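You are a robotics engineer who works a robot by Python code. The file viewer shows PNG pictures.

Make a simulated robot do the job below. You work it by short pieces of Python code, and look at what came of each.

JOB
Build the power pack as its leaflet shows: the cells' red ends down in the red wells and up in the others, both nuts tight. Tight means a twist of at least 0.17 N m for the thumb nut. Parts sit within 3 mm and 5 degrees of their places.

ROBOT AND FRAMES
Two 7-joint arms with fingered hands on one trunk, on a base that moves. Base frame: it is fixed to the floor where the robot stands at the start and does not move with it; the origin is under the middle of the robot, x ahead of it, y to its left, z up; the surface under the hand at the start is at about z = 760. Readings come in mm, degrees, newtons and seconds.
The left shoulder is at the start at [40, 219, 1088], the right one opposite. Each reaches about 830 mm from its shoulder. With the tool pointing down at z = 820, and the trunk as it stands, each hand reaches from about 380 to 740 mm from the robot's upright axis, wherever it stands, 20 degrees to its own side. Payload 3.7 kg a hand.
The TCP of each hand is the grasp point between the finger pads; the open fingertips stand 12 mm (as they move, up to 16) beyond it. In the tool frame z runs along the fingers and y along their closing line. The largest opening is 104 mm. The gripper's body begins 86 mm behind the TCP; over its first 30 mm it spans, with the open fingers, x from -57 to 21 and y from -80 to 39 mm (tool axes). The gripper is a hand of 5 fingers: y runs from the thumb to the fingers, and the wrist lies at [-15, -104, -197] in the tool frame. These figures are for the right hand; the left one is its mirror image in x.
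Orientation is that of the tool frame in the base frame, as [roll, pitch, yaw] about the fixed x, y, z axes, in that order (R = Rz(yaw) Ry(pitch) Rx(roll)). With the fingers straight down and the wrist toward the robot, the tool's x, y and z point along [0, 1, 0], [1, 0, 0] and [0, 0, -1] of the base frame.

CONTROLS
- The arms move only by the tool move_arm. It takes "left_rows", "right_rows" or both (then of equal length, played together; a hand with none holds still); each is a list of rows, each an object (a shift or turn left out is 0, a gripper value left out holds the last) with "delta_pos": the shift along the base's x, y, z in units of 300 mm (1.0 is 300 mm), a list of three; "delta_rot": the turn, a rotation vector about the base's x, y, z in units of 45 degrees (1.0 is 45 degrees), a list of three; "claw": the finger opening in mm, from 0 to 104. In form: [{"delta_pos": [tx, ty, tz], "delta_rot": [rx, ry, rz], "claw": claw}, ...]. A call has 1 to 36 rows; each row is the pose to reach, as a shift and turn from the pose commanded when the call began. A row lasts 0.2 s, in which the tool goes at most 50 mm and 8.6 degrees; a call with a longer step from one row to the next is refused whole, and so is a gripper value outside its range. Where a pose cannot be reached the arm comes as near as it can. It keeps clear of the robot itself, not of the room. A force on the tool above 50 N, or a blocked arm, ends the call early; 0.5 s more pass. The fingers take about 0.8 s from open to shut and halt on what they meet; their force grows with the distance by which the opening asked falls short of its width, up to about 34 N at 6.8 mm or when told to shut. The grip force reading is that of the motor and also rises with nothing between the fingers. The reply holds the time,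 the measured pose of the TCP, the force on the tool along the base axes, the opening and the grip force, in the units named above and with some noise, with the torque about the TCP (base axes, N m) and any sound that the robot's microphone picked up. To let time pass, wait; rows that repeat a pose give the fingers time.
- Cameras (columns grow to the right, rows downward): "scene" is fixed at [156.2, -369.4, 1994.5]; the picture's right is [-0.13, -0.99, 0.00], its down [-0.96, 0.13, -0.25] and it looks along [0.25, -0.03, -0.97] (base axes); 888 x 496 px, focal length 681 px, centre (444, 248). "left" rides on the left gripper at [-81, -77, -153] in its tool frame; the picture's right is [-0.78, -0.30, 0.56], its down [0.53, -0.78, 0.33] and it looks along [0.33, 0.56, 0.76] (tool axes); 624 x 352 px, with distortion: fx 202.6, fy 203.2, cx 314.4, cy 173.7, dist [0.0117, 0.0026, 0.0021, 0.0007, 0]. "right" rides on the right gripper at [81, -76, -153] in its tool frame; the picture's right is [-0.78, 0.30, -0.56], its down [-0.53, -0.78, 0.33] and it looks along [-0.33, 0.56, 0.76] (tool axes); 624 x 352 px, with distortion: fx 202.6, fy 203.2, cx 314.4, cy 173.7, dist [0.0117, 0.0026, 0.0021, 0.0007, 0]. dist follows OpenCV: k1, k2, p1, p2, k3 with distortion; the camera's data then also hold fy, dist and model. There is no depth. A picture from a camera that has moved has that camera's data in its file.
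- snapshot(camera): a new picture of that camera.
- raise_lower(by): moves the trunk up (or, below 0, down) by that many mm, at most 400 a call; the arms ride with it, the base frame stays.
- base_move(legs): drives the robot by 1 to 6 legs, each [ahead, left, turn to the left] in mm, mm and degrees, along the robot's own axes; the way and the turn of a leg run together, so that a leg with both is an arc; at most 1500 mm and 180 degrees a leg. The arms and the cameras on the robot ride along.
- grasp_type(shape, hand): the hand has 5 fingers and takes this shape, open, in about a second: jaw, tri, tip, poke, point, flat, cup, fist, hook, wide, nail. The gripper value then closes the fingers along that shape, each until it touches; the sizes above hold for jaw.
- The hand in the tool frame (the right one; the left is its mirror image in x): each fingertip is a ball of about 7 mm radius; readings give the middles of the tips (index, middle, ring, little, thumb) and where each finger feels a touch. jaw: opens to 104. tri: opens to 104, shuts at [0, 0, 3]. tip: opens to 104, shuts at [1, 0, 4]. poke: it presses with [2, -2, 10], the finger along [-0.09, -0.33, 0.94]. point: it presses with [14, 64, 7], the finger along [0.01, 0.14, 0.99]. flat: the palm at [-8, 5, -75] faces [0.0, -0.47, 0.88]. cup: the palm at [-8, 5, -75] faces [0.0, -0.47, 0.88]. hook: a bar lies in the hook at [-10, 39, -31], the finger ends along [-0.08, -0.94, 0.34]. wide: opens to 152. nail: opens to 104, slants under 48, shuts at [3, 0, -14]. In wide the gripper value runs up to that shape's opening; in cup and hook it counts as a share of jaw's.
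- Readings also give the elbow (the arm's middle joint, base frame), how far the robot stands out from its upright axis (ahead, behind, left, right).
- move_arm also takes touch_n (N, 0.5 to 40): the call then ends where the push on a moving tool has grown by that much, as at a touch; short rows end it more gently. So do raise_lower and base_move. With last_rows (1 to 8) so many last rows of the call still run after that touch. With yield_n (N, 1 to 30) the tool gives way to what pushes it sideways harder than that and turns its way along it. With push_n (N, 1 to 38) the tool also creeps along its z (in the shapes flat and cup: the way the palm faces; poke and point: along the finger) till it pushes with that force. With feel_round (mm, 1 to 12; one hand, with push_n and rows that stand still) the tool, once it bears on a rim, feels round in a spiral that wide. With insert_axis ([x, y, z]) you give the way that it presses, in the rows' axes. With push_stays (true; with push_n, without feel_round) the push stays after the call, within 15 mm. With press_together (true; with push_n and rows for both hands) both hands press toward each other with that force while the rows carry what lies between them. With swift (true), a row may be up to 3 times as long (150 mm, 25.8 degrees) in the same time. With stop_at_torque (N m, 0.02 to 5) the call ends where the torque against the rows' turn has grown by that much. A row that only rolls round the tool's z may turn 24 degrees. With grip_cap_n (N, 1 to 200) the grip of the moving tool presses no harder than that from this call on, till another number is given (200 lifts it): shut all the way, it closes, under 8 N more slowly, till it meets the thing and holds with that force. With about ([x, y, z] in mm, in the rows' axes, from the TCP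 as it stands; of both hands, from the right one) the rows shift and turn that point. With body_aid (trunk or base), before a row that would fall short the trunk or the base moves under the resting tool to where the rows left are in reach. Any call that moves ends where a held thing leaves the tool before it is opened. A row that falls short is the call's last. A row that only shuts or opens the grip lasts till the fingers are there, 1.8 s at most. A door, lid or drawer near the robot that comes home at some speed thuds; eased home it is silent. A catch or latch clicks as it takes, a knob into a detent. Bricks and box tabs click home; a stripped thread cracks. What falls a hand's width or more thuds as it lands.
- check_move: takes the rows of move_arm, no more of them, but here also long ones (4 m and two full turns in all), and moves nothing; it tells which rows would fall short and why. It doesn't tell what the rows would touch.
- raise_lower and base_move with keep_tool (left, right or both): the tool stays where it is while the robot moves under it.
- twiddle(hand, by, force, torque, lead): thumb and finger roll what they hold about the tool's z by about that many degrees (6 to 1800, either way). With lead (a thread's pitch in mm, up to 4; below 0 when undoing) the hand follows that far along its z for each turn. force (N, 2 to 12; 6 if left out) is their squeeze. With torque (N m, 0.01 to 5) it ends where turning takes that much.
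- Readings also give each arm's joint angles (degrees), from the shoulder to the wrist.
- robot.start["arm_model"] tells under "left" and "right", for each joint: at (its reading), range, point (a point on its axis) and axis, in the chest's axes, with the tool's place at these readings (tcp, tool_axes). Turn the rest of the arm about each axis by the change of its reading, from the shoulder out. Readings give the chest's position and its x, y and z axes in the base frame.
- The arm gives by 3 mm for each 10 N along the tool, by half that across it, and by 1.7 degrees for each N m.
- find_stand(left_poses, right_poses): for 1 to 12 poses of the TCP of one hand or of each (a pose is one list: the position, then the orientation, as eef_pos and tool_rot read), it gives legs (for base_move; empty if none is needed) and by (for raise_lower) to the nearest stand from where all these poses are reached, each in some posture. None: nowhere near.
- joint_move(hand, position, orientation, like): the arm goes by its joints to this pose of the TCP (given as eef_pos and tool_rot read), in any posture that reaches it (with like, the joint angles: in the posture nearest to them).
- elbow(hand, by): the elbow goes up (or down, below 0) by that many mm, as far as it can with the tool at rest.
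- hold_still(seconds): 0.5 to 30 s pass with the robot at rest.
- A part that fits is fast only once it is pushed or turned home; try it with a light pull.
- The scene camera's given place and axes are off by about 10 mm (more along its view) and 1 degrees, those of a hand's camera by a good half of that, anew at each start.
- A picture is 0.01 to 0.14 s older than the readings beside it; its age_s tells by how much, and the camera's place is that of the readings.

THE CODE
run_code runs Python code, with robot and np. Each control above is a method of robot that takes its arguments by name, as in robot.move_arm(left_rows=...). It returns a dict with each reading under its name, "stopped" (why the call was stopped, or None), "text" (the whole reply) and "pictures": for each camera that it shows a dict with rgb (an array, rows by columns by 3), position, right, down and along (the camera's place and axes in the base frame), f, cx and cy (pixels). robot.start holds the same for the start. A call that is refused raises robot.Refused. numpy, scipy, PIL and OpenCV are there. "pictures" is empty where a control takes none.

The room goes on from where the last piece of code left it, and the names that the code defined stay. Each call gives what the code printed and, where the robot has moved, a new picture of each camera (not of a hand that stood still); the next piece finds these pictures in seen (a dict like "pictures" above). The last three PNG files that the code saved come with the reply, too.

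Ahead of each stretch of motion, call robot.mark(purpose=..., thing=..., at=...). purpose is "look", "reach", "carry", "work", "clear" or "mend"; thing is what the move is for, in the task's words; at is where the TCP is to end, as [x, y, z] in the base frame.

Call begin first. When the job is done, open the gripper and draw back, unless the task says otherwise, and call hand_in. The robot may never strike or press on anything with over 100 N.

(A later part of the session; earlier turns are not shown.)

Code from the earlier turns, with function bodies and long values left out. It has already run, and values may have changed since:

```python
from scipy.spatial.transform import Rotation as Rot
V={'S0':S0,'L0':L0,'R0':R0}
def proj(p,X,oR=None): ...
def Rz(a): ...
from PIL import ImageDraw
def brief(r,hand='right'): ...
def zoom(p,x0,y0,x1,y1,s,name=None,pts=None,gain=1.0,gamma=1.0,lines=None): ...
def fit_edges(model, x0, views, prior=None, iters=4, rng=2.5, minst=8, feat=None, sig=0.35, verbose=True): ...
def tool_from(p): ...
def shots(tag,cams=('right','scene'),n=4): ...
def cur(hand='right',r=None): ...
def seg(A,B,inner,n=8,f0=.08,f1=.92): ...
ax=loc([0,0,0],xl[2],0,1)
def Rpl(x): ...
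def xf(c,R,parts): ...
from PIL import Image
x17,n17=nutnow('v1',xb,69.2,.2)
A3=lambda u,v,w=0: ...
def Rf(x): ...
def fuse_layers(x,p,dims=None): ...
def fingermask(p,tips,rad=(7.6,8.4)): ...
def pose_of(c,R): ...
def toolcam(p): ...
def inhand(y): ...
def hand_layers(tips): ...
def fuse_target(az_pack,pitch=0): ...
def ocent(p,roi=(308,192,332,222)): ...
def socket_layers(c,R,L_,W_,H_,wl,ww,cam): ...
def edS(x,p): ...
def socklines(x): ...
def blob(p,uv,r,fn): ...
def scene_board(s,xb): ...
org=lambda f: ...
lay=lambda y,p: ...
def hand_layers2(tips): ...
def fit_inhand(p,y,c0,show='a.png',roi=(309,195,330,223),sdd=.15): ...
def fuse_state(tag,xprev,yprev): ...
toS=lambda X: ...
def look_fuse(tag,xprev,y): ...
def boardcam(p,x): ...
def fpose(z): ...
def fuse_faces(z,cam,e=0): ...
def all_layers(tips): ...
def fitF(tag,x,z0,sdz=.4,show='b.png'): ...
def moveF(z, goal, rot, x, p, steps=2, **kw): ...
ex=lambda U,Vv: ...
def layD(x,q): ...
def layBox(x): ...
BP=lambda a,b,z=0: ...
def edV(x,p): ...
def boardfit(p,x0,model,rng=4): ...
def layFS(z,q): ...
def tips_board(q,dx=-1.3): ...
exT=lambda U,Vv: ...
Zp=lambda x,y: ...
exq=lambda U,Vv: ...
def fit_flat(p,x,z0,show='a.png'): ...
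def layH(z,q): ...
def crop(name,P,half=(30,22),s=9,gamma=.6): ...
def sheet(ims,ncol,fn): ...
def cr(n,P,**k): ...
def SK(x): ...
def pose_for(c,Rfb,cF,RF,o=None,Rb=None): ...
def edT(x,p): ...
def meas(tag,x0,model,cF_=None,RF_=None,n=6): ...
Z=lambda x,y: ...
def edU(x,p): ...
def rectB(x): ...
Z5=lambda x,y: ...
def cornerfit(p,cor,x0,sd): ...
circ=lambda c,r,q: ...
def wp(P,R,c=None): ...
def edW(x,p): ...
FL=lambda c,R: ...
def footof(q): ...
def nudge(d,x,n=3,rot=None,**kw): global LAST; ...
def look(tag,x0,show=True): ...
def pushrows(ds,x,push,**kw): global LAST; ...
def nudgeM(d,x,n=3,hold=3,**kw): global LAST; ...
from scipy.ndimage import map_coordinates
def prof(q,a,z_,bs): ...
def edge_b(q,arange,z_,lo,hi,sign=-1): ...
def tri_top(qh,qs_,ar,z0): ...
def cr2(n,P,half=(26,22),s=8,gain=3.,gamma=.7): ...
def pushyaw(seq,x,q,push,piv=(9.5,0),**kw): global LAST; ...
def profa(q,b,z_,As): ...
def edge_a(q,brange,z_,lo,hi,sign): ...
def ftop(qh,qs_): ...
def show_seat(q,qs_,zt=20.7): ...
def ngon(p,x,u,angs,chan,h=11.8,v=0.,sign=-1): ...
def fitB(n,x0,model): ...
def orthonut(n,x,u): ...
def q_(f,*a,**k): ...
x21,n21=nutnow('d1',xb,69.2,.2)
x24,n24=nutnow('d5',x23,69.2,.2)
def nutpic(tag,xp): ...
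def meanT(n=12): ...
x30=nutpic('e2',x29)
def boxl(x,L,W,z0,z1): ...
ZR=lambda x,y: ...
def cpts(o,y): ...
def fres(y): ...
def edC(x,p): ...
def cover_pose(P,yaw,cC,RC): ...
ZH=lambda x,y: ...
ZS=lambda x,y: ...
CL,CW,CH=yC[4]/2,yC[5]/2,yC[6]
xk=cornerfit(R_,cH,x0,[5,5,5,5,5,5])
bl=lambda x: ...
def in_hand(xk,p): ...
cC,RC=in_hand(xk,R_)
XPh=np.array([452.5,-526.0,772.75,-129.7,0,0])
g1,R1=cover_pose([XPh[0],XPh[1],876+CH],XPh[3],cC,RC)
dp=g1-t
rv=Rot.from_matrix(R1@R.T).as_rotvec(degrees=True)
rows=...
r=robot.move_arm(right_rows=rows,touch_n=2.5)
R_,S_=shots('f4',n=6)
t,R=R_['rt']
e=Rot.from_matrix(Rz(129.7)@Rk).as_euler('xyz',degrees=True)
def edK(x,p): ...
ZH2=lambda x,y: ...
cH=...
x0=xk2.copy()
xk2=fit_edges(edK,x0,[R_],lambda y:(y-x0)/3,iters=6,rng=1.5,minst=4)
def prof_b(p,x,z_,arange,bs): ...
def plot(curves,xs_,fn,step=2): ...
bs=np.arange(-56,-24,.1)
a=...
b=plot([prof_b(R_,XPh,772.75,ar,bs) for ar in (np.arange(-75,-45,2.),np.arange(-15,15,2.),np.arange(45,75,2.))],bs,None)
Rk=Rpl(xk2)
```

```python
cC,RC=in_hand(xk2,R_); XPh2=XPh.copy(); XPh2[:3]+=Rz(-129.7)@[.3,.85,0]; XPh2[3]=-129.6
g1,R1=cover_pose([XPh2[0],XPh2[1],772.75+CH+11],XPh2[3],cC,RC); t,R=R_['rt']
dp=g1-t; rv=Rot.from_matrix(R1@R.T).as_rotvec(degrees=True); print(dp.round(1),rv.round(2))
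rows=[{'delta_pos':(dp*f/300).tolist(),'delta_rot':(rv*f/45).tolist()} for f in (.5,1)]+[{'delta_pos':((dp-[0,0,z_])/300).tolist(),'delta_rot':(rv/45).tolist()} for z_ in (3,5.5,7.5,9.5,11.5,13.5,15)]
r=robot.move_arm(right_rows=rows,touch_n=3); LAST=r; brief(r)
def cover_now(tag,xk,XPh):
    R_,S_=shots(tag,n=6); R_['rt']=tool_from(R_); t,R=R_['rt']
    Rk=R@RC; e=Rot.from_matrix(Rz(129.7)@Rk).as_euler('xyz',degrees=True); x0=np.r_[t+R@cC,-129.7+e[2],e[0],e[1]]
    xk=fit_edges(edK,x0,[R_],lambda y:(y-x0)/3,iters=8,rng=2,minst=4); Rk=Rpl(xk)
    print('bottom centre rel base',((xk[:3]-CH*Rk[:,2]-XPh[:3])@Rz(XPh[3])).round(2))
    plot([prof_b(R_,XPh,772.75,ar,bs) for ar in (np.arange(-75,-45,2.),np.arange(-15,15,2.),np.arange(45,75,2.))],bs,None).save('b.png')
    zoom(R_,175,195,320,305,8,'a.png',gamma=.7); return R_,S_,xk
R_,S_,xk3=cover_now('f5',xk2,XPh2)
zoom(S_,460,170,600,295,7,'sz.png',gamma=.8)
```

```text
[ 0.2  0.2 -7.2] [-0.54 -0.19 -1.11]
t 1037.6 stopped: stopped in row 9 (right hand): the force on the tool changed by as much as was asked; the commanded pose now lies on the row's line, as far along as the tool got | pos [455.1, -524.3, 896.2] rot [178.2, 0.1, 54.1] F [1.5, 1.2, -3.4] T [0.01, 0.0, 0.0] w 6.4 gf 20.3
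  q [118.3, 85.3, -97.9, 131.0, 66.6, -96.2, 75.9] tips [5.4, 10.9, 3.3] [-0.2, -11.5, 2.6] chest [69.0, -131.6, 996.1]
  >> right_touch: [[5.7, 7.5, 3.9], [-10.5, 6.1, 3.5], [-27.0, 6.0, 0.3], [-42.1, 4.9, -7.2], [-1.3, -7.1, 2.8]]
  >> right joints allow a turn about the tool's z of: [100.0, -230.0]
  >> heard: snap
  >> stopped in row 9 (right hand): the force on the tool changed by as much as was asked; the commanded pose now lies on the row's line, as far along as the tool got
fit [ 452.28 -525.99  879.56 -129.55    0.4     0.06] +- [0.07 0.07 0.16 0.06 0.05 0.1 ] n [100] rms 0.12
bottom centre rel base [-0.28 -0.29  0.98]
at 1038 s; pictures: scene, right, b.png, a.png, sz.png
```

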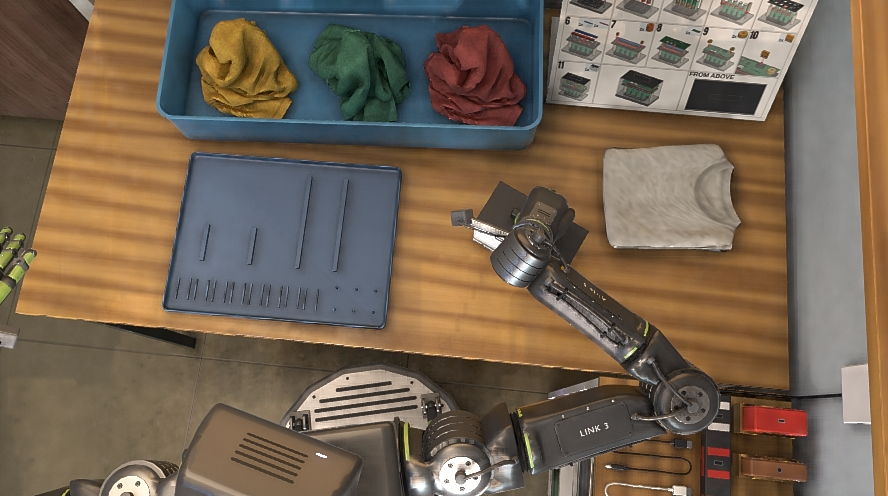

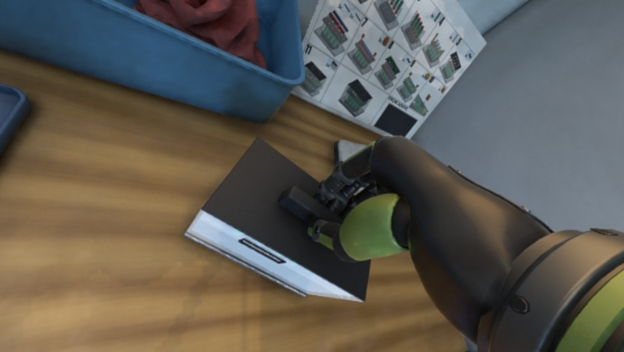

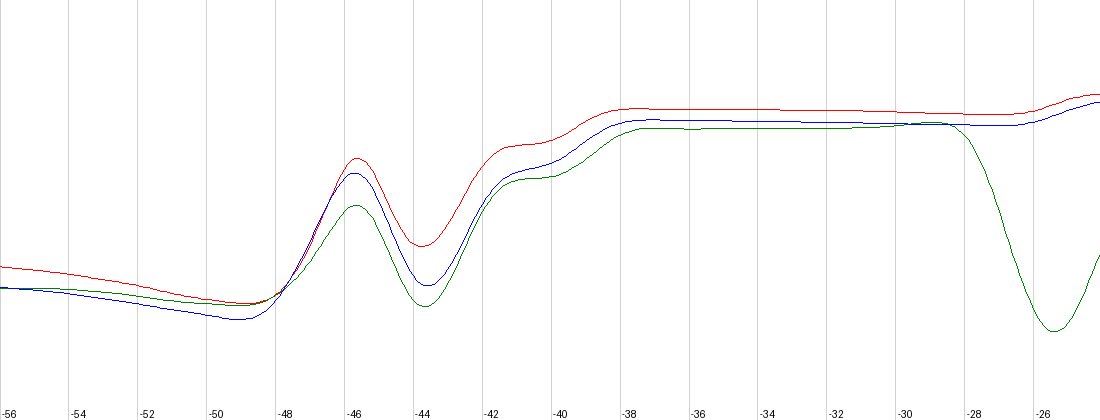

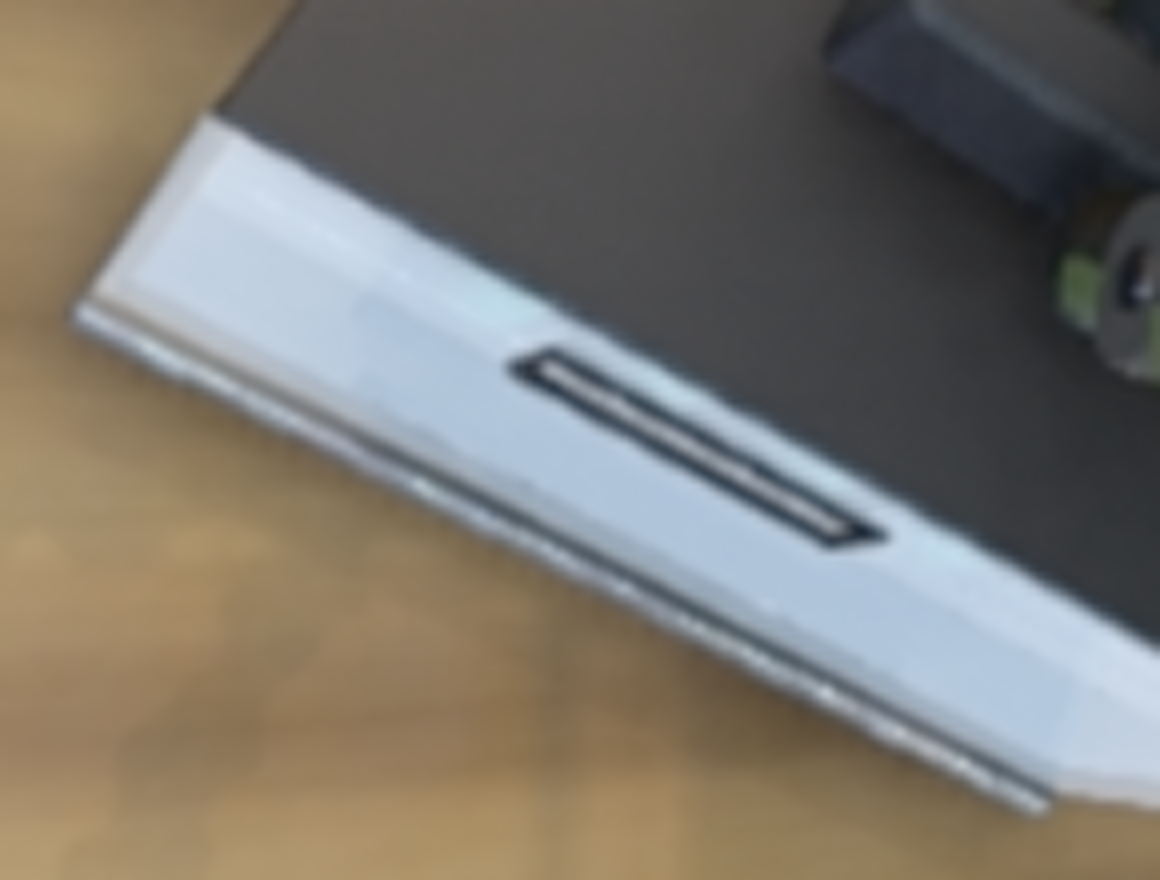

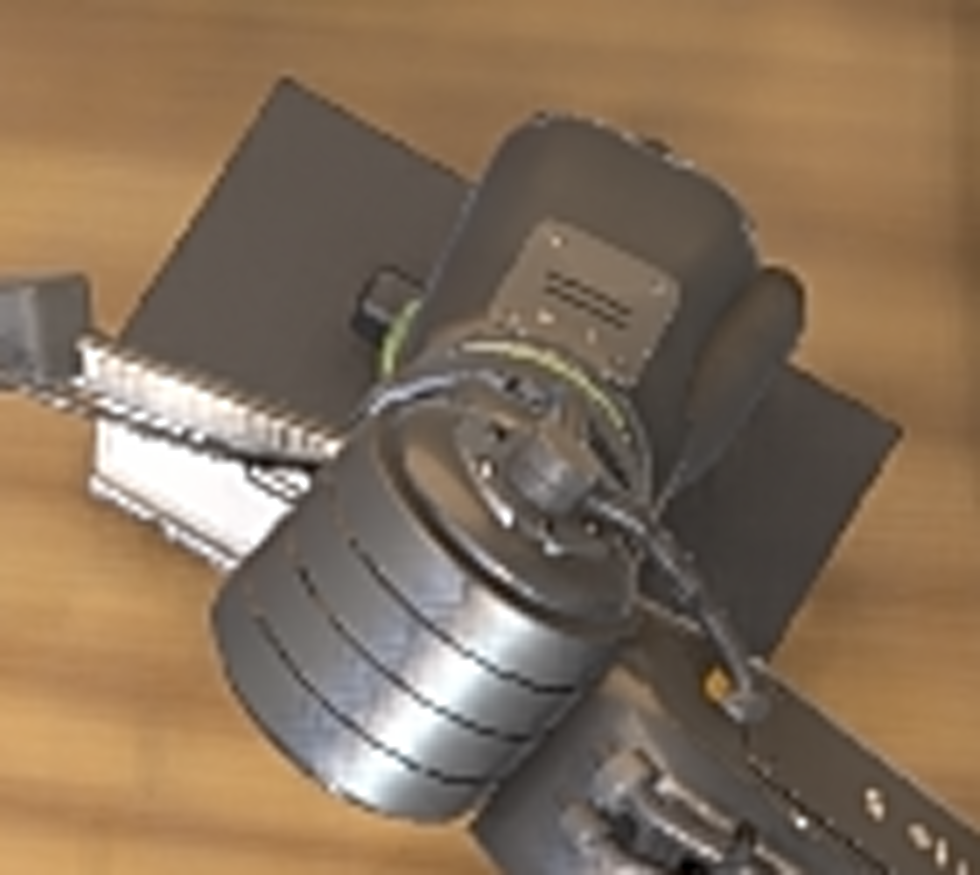

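```python
robot.mark(purpose='work',thing='cover',at=(cur()[0]-[0,0,2]).round(0).tolist())
r=robot.move_arm(right_rows=[{}]*5,push_n=10,insert_axis=[0,0,-1]); LAST=r; brief(r)
R_,S_,xk4=cover_now('f6',xk3,XPh2)
rows=[{'delta_pos':[0,0,z_/300]} for z_ in (2,3.5,4.5,5.5,6.3,7,7.7,8.4,9,9.6,10.2)]
r=robot.move_arm(right_rows=rows,touch_n=float(np.clip(r['right_force'][2]+5,8,18))); LAST=r; brief(r)
R_,S_,xk5=cover_now('f7',xk4,XPh2)
```

```text
t 1038.9 stopped: None | pos [454.3, -523.9, 895.7] rot [177.7, -0.2, 54.1] F [-0.2, -0.5, 9.1] T [0.02, 0.04, -0.02] w 6.5 gf 20.0
  q [117.9, 85.4, -97.9, 131.1, 65.9, -95.9, 76.1] tips [5.4, 10.9, 3.3] [-1.0, -12.0, 3.5] chest [69.3, -132.3, 995.7]
  >> left_mean force: [0.09, -0.04, -0.27]
  >> right_mean force: [0.09, -0.4, 6.58]
  >> right_touch: [[5.7, 7.1, 4.0], [-10.9, 6.1, 3.6], [-26.8, 5.6, 0.1], [-42.7, 5.0, -8.1], [-0.8, -7.4, 2.9]]
  >> right joints allow a turn about the tool's z of: [100.0, -230.0]
fit [ 451.07 -526.15  879.61 -129.52    0.36    0.14] +- [0.07 0.07 0.16 0.06 0.05 0.1 ] n [100] rms 0.12
bottom centre rel base [ 0.46 -1.19  1.03]
t 1042.2 stopped: None | pos [453.4, -524.3, 900.4] rot [178.1, -0.1, 54.2] F [0.6, -0.1, 0.1] T [-0.06, 0.0, 0.0] w 6.3 gf 20.2
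  q [118.2, 85.1, -97.0, 130.6, 67.0, -96.7, 75.5] tips [7.2, 10.3, 3.7] [-1.0, -12.0, 3.5] chest [68.0, -131.0, 997.1]
  >> right_touch: [[7.4, 7.2, 4.4], [-11.1, 6.7, 4.1], [-27.8, 6.3, -1.0], [-41.2, 6.3, -7.3], [-0.6, -6.7, 2.6]]
  >> right joints allow a turn about the tool's z of: [100.0, -230.0]
  >> heard: pop
fit [ 452.32 -526.41  883.38 -127.21    0.14    0.99] +- [0.07 0.07 0.16 0.06 0.06 0.1 ] n [100] rms 0.19
bottom centre rel base [-1.71 -0.55  4.81]
at 1042 s; pictures: scene, right, b.png, a.png
```

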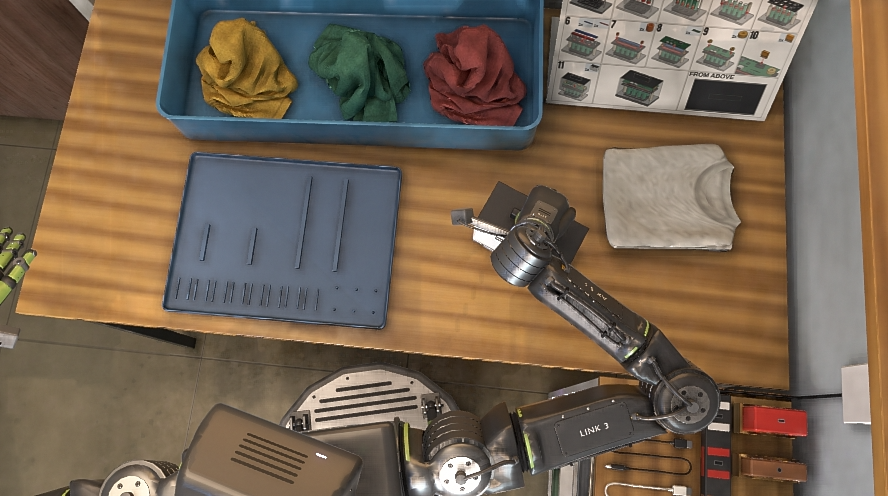

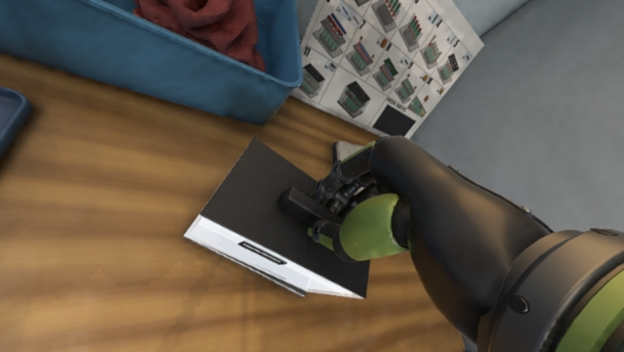

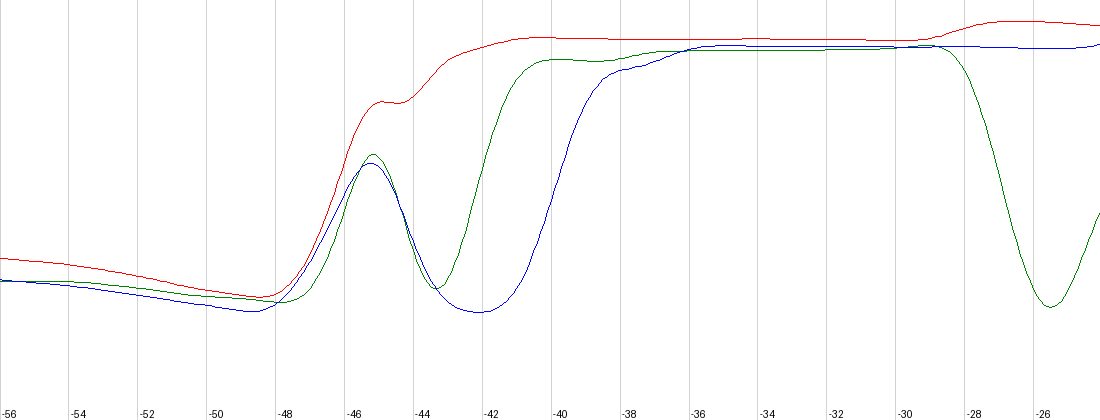

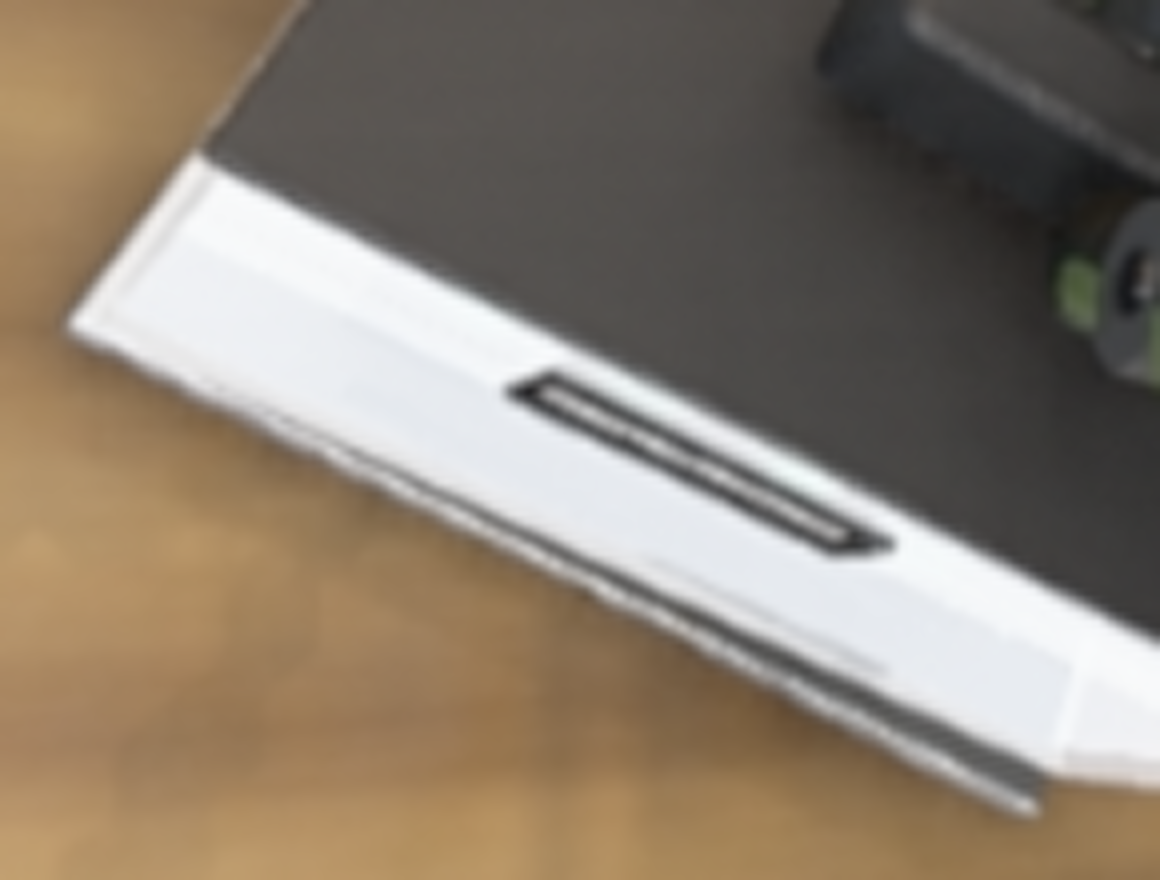

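```python
robot.mark(purpose='mend',thing='cover',at=(cur()[0]+[0,0,5]).round(0).tolist())
cC,RC=in_hand(xk5,R_)
g1,R1=cover_pose([XPh2[0],XPh2[1],772.75+1+CH+8],XPh2[3],cC,RC); t,R=R_['rt']
dp=g1-t; rv=Rot.from_matrix(R1@R.T).as_rotvec(degrees=True); print(dp.round(1),rv.round(2)); dz=np.array([0,0,dp[2]+1.2])
rows=[{'delta_pos':((dz*k+np.r_[dp[:2],0]*f)/300).tolist(),'delta_rot':(rv*f/45).tolist()} for k,f in ((.6,0),(1,.3),(1,1),(1,1),(1,1))]
r=robot.move_arm(right_rows=rows); LAST=r; brief(r)
R_,S_,xk6=cover_now('f8',xk5,XPh2)
```

```text
[ 0.9 -0.3  4.2] [-0.69  0.72 -2.39]
t 1044.1 stopped: None | pos [454.6, -525.4, 905.3] rot [178.2, 0.9, 51.9] F [0.0, -0.8, -2.5] T [0.0, 0.01, -0.04] w 5.4 gf 20.3
  q [118.3, 83.2, -96.5, 129.7, 67.3, -99.4, 77.4] tips [6.0, 10.9, 5.4] [-0.1, -12.1, 3.3] chest [68.2, -131.1, 997.1]
  >> left_mean force: [-0.21, -0.04, 0.14]
  >> right_mean force: [-0.11, 0.1, -1.94]
  >> right_touch: [[6.2, 6.7, 4.2], [-10.7, 6.0, 4.7], [-28.5, 5.7, 0.7], [-41.9, 5.0, -7.5], [-0.9, -7.5, 2.8]]
  >> right joints allow a turn about the tool's z of: [100.0, -230.0]
fit [ 452.66 -527.04  887.51 -130.37   -0.22   -0.35] +- [0.07 0.07 0.16 0.06 0.05 0.1 ] n [100] rms 0.12
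bottom centre rel base [ 1.03 -0.47  8.93]
at 1044 s; pictures: scene, right, b.png, a.png
```

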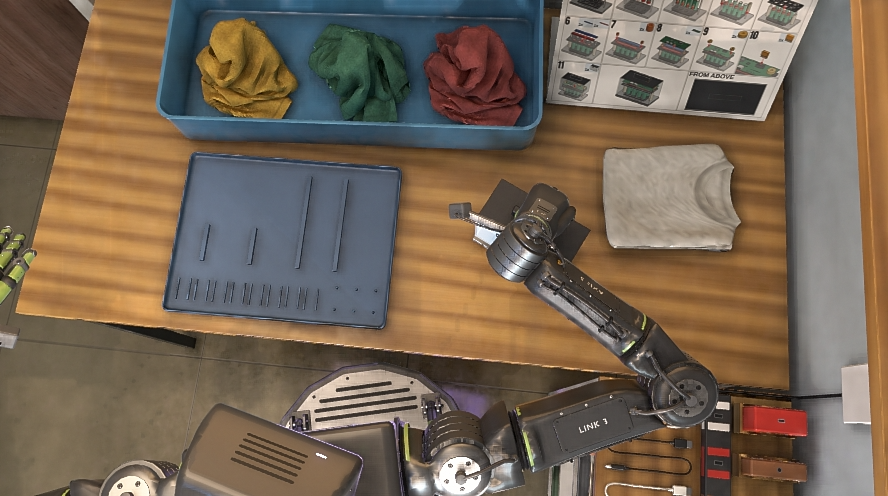

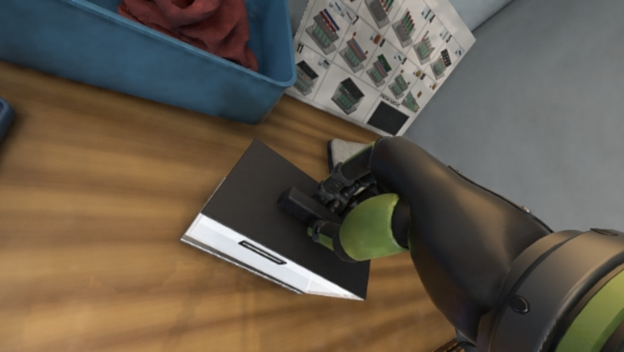

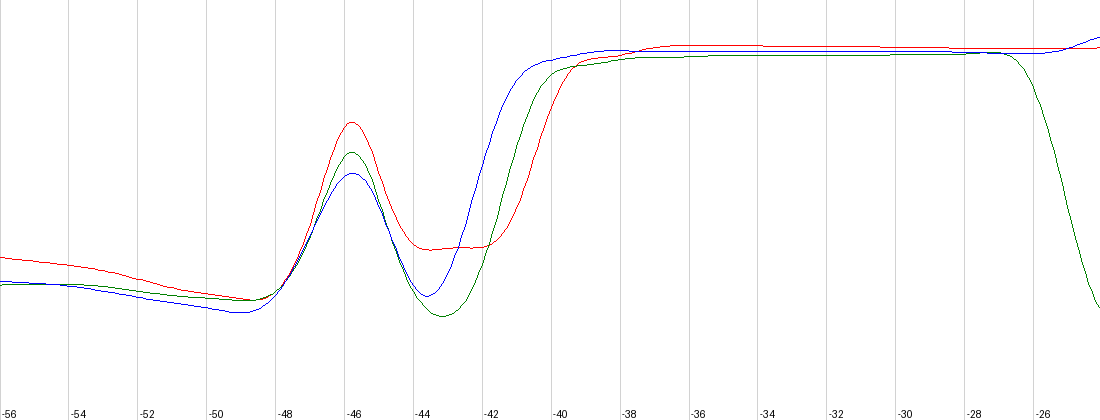

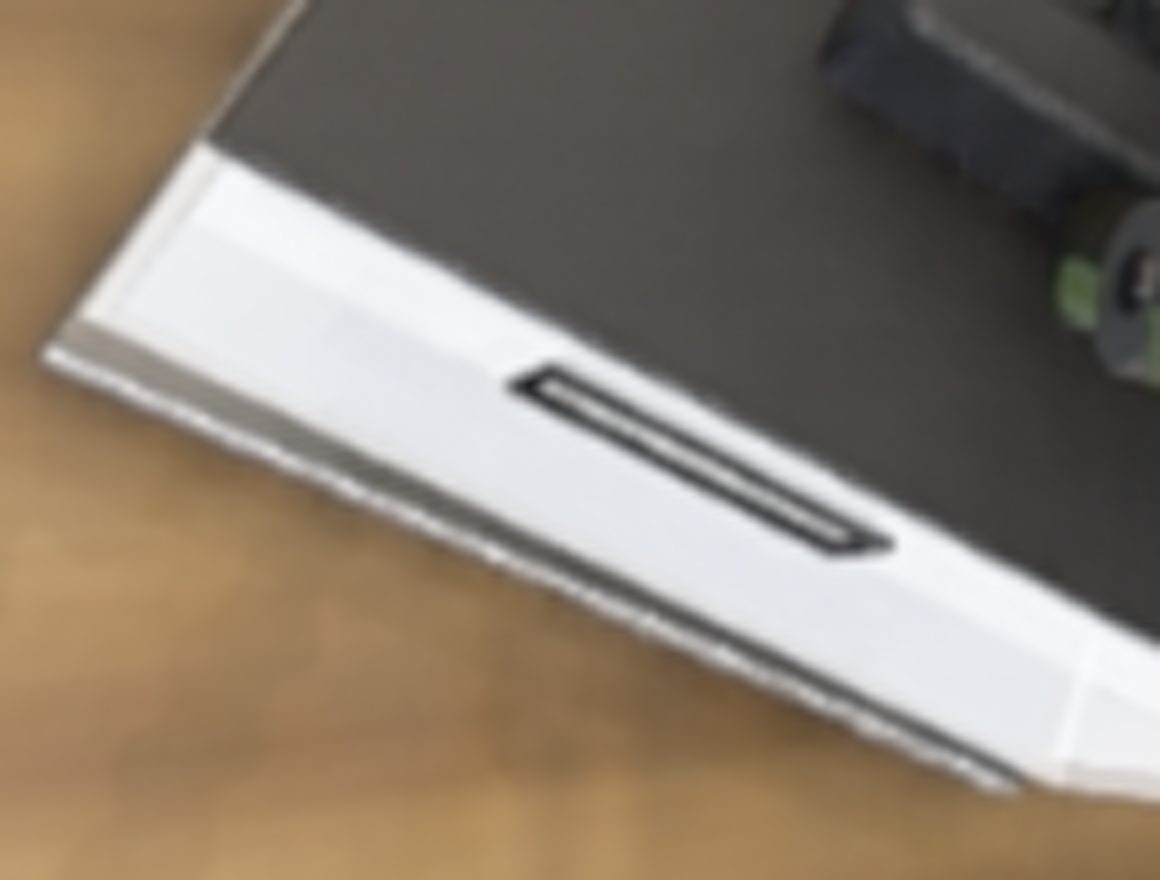

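```python
cC,RC=in_hand(xk6,R_)
print(cC.round(2), Rot.from_matrix(RC).as_euler('xyz',degrees=True).round(2))
t0,R0=R_['rt']
for h in (6,3,0):
    t,R=cover_pose([XPh2[0],XPh2[1],772.75+1+CH+h],-129.6,cC,RC)
    print(h,(t-t0).round(2),((t-t0)@Rz(XPh2[3])).round(2),Rot.from_matrix(R@R0.T).as_rotvec(degrees=True).round(2))
R_,S_,xk7=cover_now('Rf9',xk6,XPh2); print(xk7.round(2))
```

```text
[-2.96 -1.37 16.04] [ 177.91   -0.57 -177.68]
6 [ 0.16  0.27 -1.9 ] [-0.31 -0.05 -1.9 ] [ 0.12 -0.39  0.77]
3 [ 0.16  0.27 -4.9 ] [-0.31 -0.05 -4.9 ] [ 0.12 -0.39  0.77]
0 [ 0.16  0.27 -7.9 ] [-0.31 -0.05 -7.9 ] [ 0.12 -0.39  0.77]
fit [ 452.67 -527.04  887.51 -130.37   -0.22   -0.35] +- [0.07 0.07 0.16 0.06 0.05 0.1 ] n [100] rms 0.12
bottom centre rel base [ 1.04 -0.47  8.93]
[ 452.67 -527.04  887.51 -130.37   -0.22   -0.35]
at 1044 s; pictures: b.png, a.png
```

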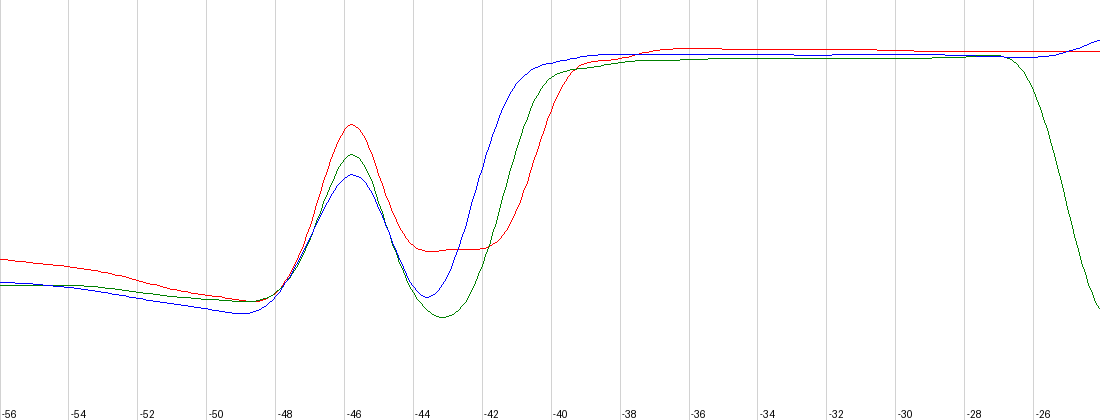

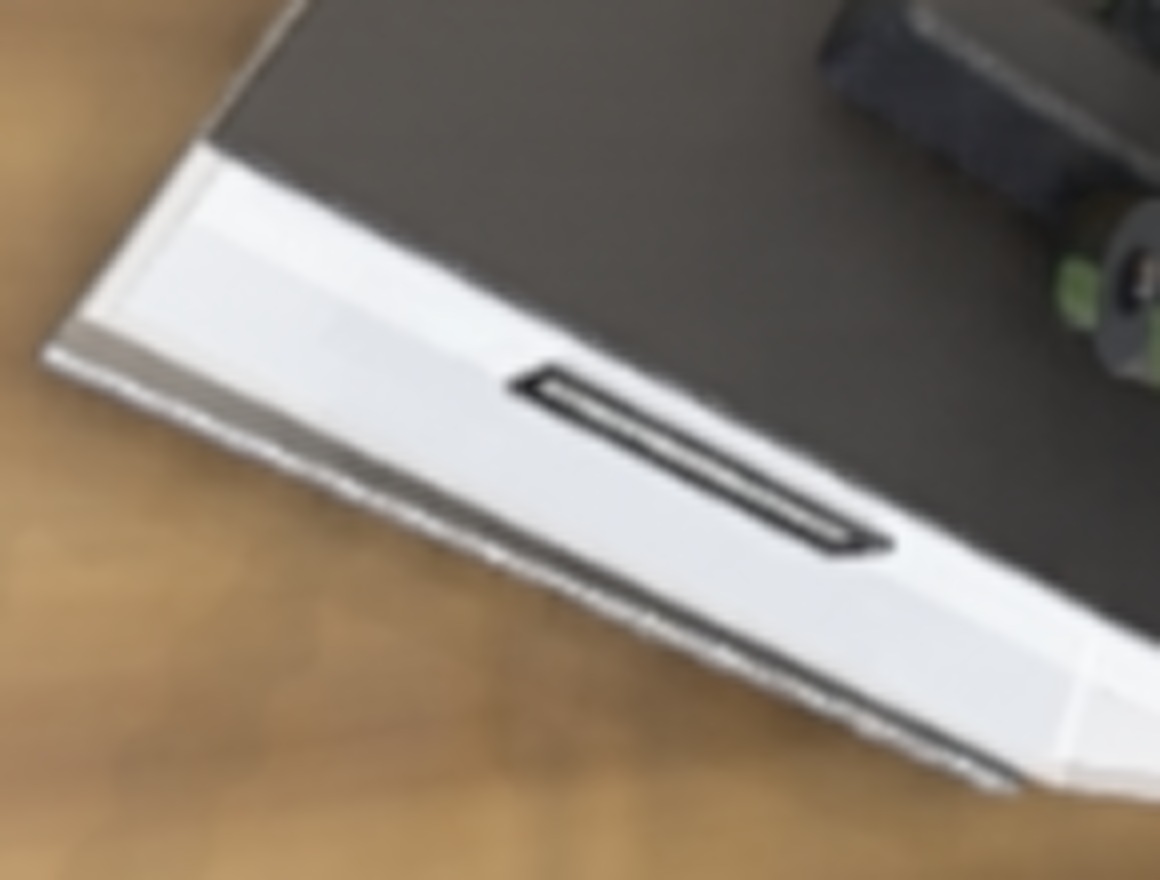

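```python
cC,RC=in_hand(xk7,R_); t0,R0=R_['rt']
rows=[]
for h in (6.5,5,3.5,2,1,0,-1,-2):
    t,R=cover_pose([XPh2[0],XPh2[1],772.75+1+CH+h],-129.65,cC,RC)
    rows.append({'delta_pos':((t-t0)/300).tolist(),'delta_rot':(Rot.from_matrix(R@R0.T).as_rotvec(degrees=True)/45).tolist()})
robot.mark(purpose='mend',thing='cover',at=(t+[0,0,2]).round(1).tolist())
r=robot.move_arm(right_rows=rows,touch_n=4); LAST=r; brief(r,'right')
R_,S_,xk8=cover_now('Rf10',xk7,XPh2); print(xk8.round(2))
```

```text
t 1045.9 stopped: None | pos [454.9, -524.5, 896.2] rot [177.8, 0.6, 52.5] F [-0.1, -0.3, 1.4] T [0.01, 0.02, -0.01] w 5.4 gf 20.2
  q [117.1, 84.1, -97.0, 130.9, 65.8, -97.9, 77.9] tips [6.0, 10.9, 5.4] [-0.6, -11.9, 3.2] chest [67.8, -131.0, 997.1]
  >> right_touch: [[6.6, 5.8, 4.3], [-11.9, 6.0, 3.8], [-27.2, 5.6, 0.1], [-42.2, 6.3, -6.9], [-1.1, -7.0, 3.2]]
  >> right joints allow a turn about the tool's z of: [100.0, -230.0]
fit [ 452.7  -525.84  879.29 -129.97    0.3    -0.14] +- [0.07 0.07 0.17 0.06 0.05 0.1 ] n [100] rms 0.14
bottom centre rel base [-0.29 -0.24  0.71]
[ 452.7  -525.84  879.29 -129.97    0.3    -0.14]
at 1046 s; pictures: scene, right, b.png, a.png
```

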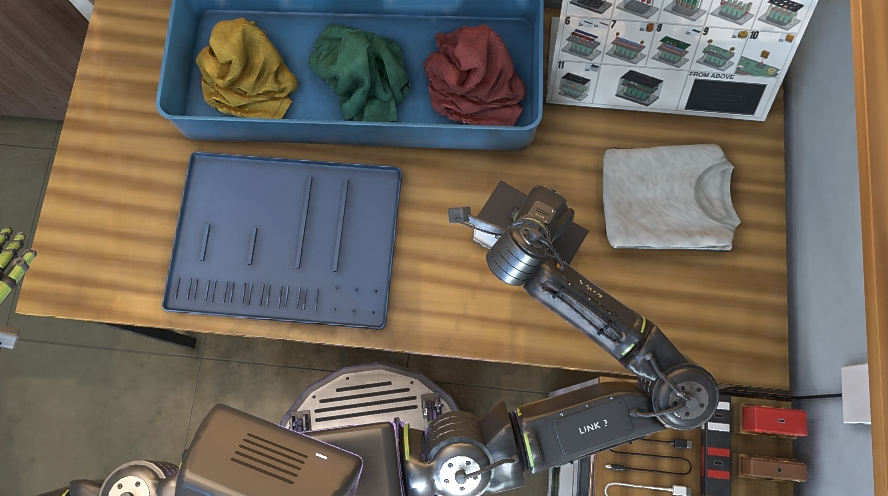

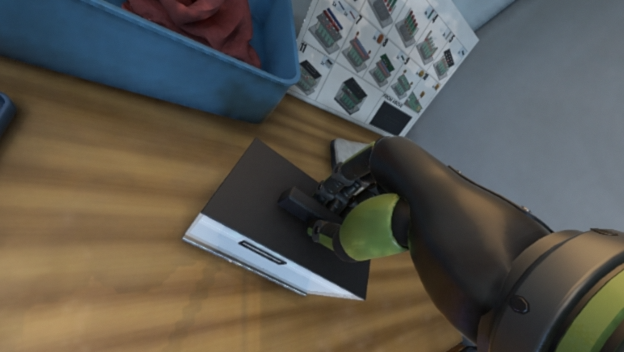

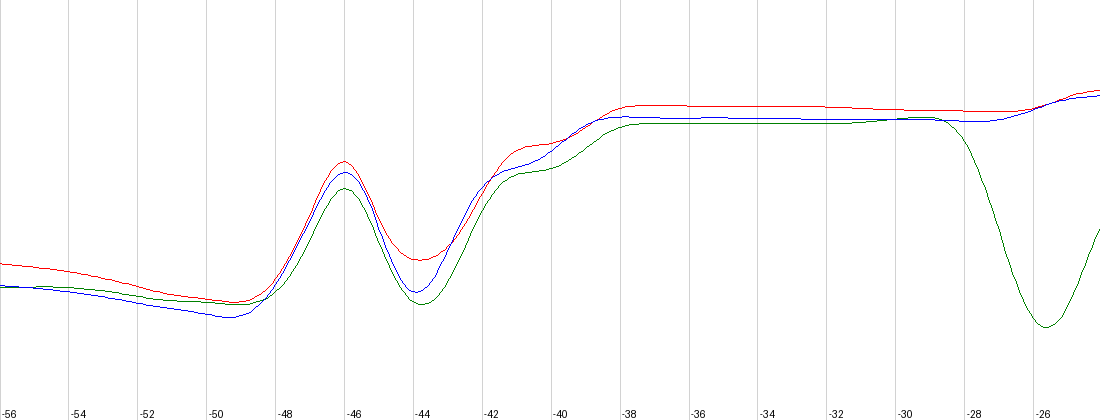

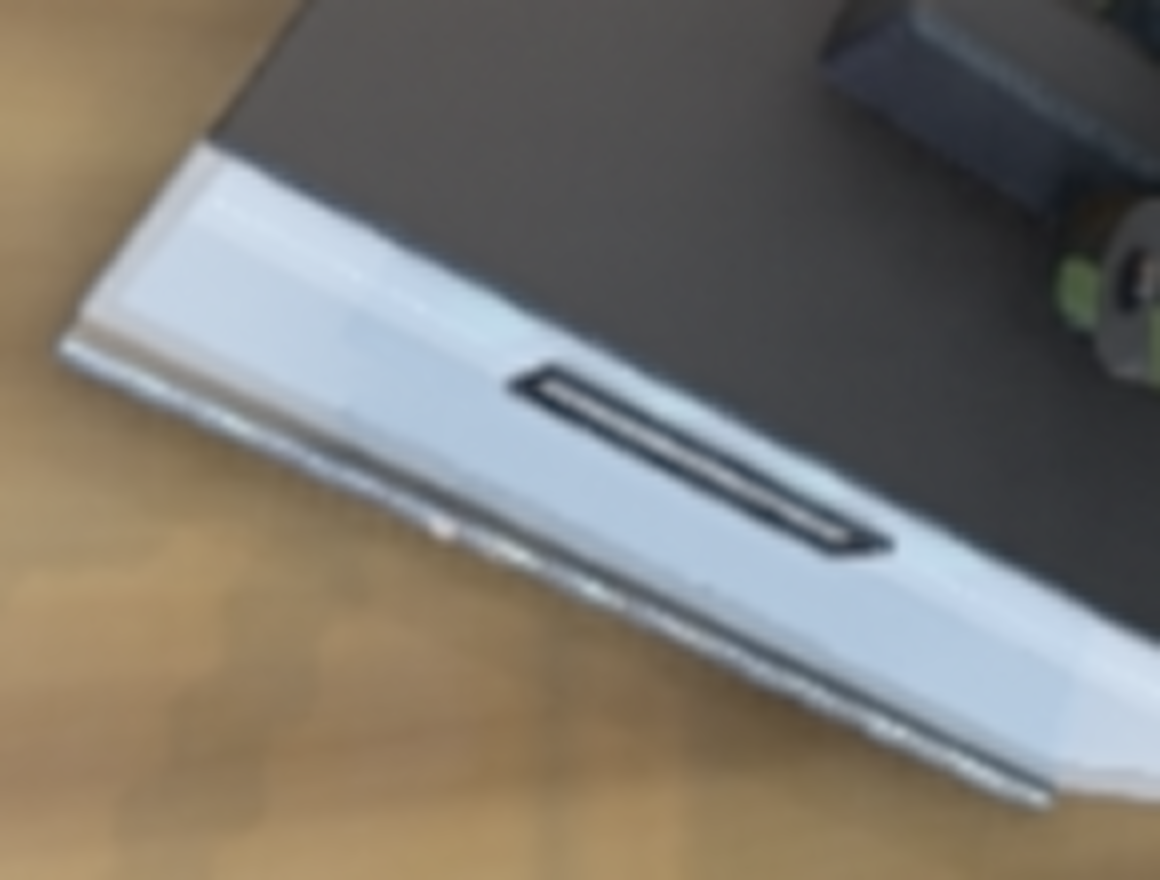

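```python
robot.mark(purpose='work',thing='cover',at=[454.9,-524.5,895.0])
r=pushrows([(0,0)]*8,XPh2,12)
print(r['text'][:300])
R_,S_,xk9=cover_now('Rf11',xk8,XPh2); print(xk9.round(2))
```

```text
t 1047.6 stopped: None | pos [454.1, -525.4, 895.3] rot [177.4, 0.8, 52.4] F [-1.0, -0.1, 9.8] T [-0.05, 0.09, 0.03] w 6.8 gf 19.8
  q [116.6, 84.2, -97.1, 131.0, 65.2, -97.6, 78.0] tips [5.3, 10.2, 3.9] [-0.6, -11.9, 3.2] chest [67.0, -131.4, 996.1]
  >> left_mean force: [0.0, -0.18, -0.1]
  >> right_mean force: [-1.4, -1.08, 7.76]
  >> right_touch: [[6.2, 6.8, 4.1], [-11.1, 5.8, 3.8], [-28.2, 6.3, 0.2], [-42.8, 6.5, -7.5], [-1.5, -7.9, 2.8]]
  >> right joints allow a turn about the tool's z of: [100.0, -230.0]
  >> heard: snap
time_s: 1047.6
left_eef_pos: [427.1, 291.7, 950.8]
left_tool_rot: [177.7, 0.5, 90.5]
left_force: [-1.0, -0.4, 0.3]
left_mean force: [0.0, -0.18, -0.1]
left_ft_torque: [-0.01, 0.0, -0.02]
left_width: 0.0
left_grasp_force: 0.0
left_shape: flat
left_fingertips: [[-11.0, 93.7, -21.5], [10.5, 106.4, -19.
fit [ 453.18 -526.81  879.84 -129.88    0.38    0.17] +- [0.07 0.07 0.16 0.06 0.05 0.1 ] n [100] rms 0.14
bottom centre rel base [-0.41  0.9   1.26]
[ 453.18 -526.81  879.84 -129.88    0.38    0.17]
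at 1048 s; pictures: scene, b.png, a.png
```

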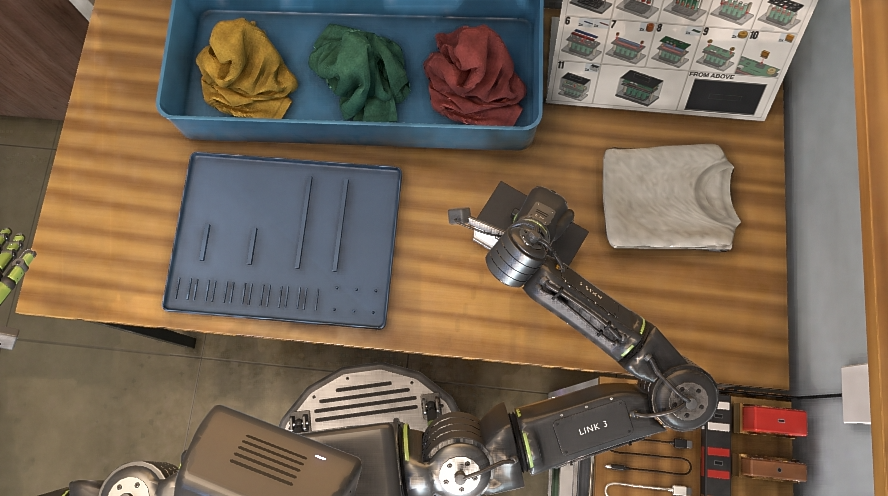

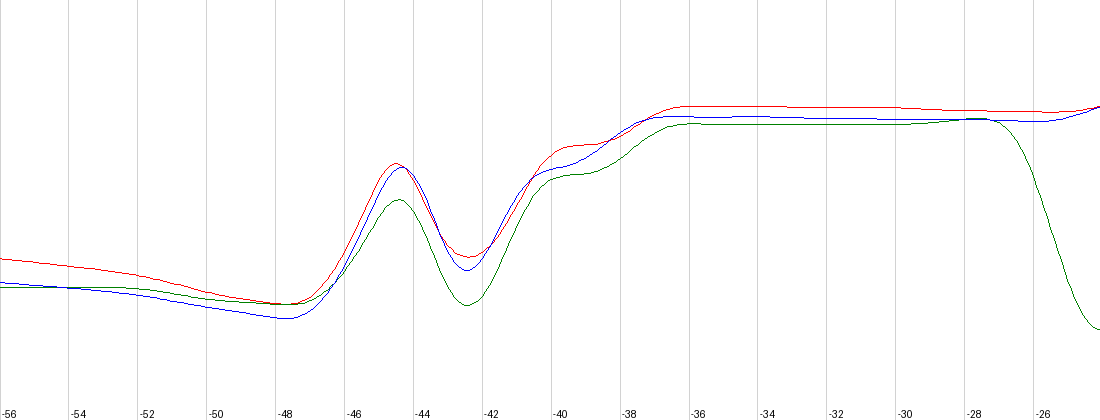

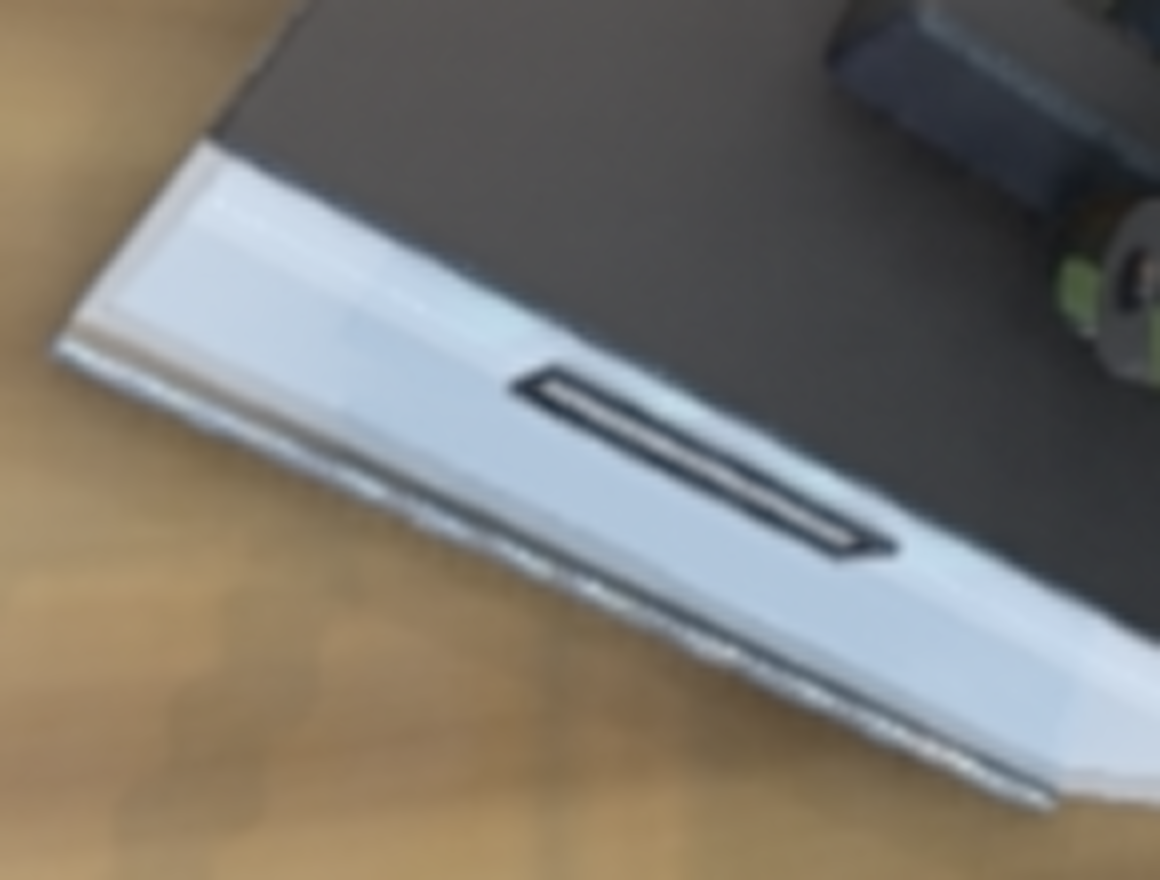

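```python
robot.mark(purpose='work',thing='cover',at=[454.5,-525.0,897.5])
r=nudgeM([0,0,3.0],XPh2,n=3,hold=3)
```

```text
t 1048.9 stopped: None | pos [454.1, -525.4, 895.6] rot [177.7, 0.7, 52.5] F [-1.1, -1.5, 4.3] T [0.02, 0.02, -0.02] w 6.8 gf 20.2
  q [116.7, 84.2, -96.9, 130.9, 65.5, -97.8, 77.9] tips [5.3, 10.2, 3.9] [-0.6, -11.9, 3.2] chest [67.5, -131.8, 996.0]
  >> left_mean force: [0.25, -0.12, 0.06]
  >> right_mean force: [-1.16, -0.59, 5.36]
  >> right_touch: [[5.9, 6.8, 3.9], [-11.2, 5.7, 4.0], [-28.2, 5.9, -0.2], [-41.9, 5.0, -6.5], [-1.4, -7.3, 3.0]]
  >> right joints allow a turn about the tool's z of: [100.0, -230.0]
F board [ 1.19 -0.52  5.36]
at 1049 s; pictures: scene
```

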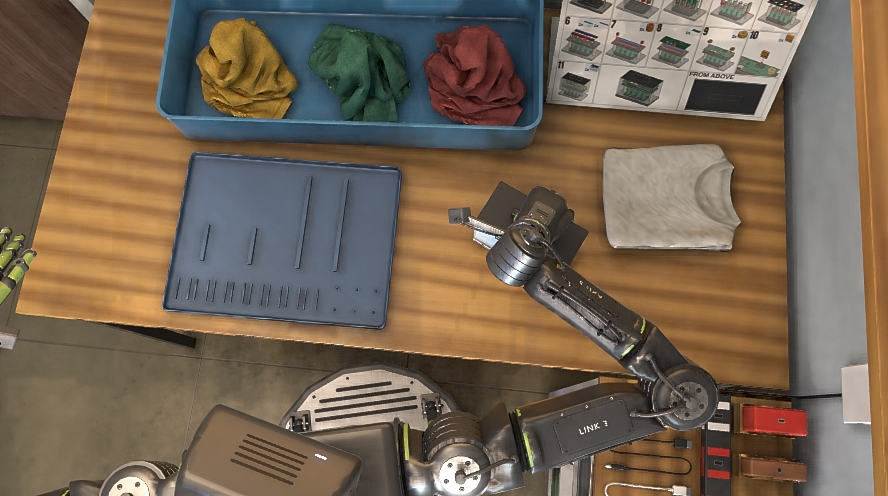

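```python
r=nudgeM([0,0,3.8],XPh2,n=3,hold=3)
fz=r['right_mean force'][2]
k=(5.36-fz)/3.8; print('k',k)
```

```text
t 1050.2 stopped: None | pos [453.6, -525.0, 894.8] rot [177.9, 0.7, 52.4] F [-0.9, -0.8, -4.7] T [0.03, -0.02, 0.02] w 6.7 gf 20.0
  q [116.7, 84.2, -96.7, 130.8, 65.9, -97.9, 77.8] tips [5.3, 10.2, 3.9] [-0.2, -11.2, 3.3] chest [69.7, -131.5, 996.5]
  >> left_mean force: [0.13, 0.22, -0.01]
  >> right_mean force: [-1.03, -0.12, -2.91]
  >> right_touch: [[5.6, 6.9, 4.7], [-11.0, 6.5, 4.1], [-27.8, 5.7, -0.2], -, [-1.2, -7.2, 2.9]]
  >> right joints allow a turn about the tool's z of: [100.0, -230.0]
F board [ 0.75 -0.72 -2.91]
k 2.176315789473684
at 1050 s; pictures: scene
```

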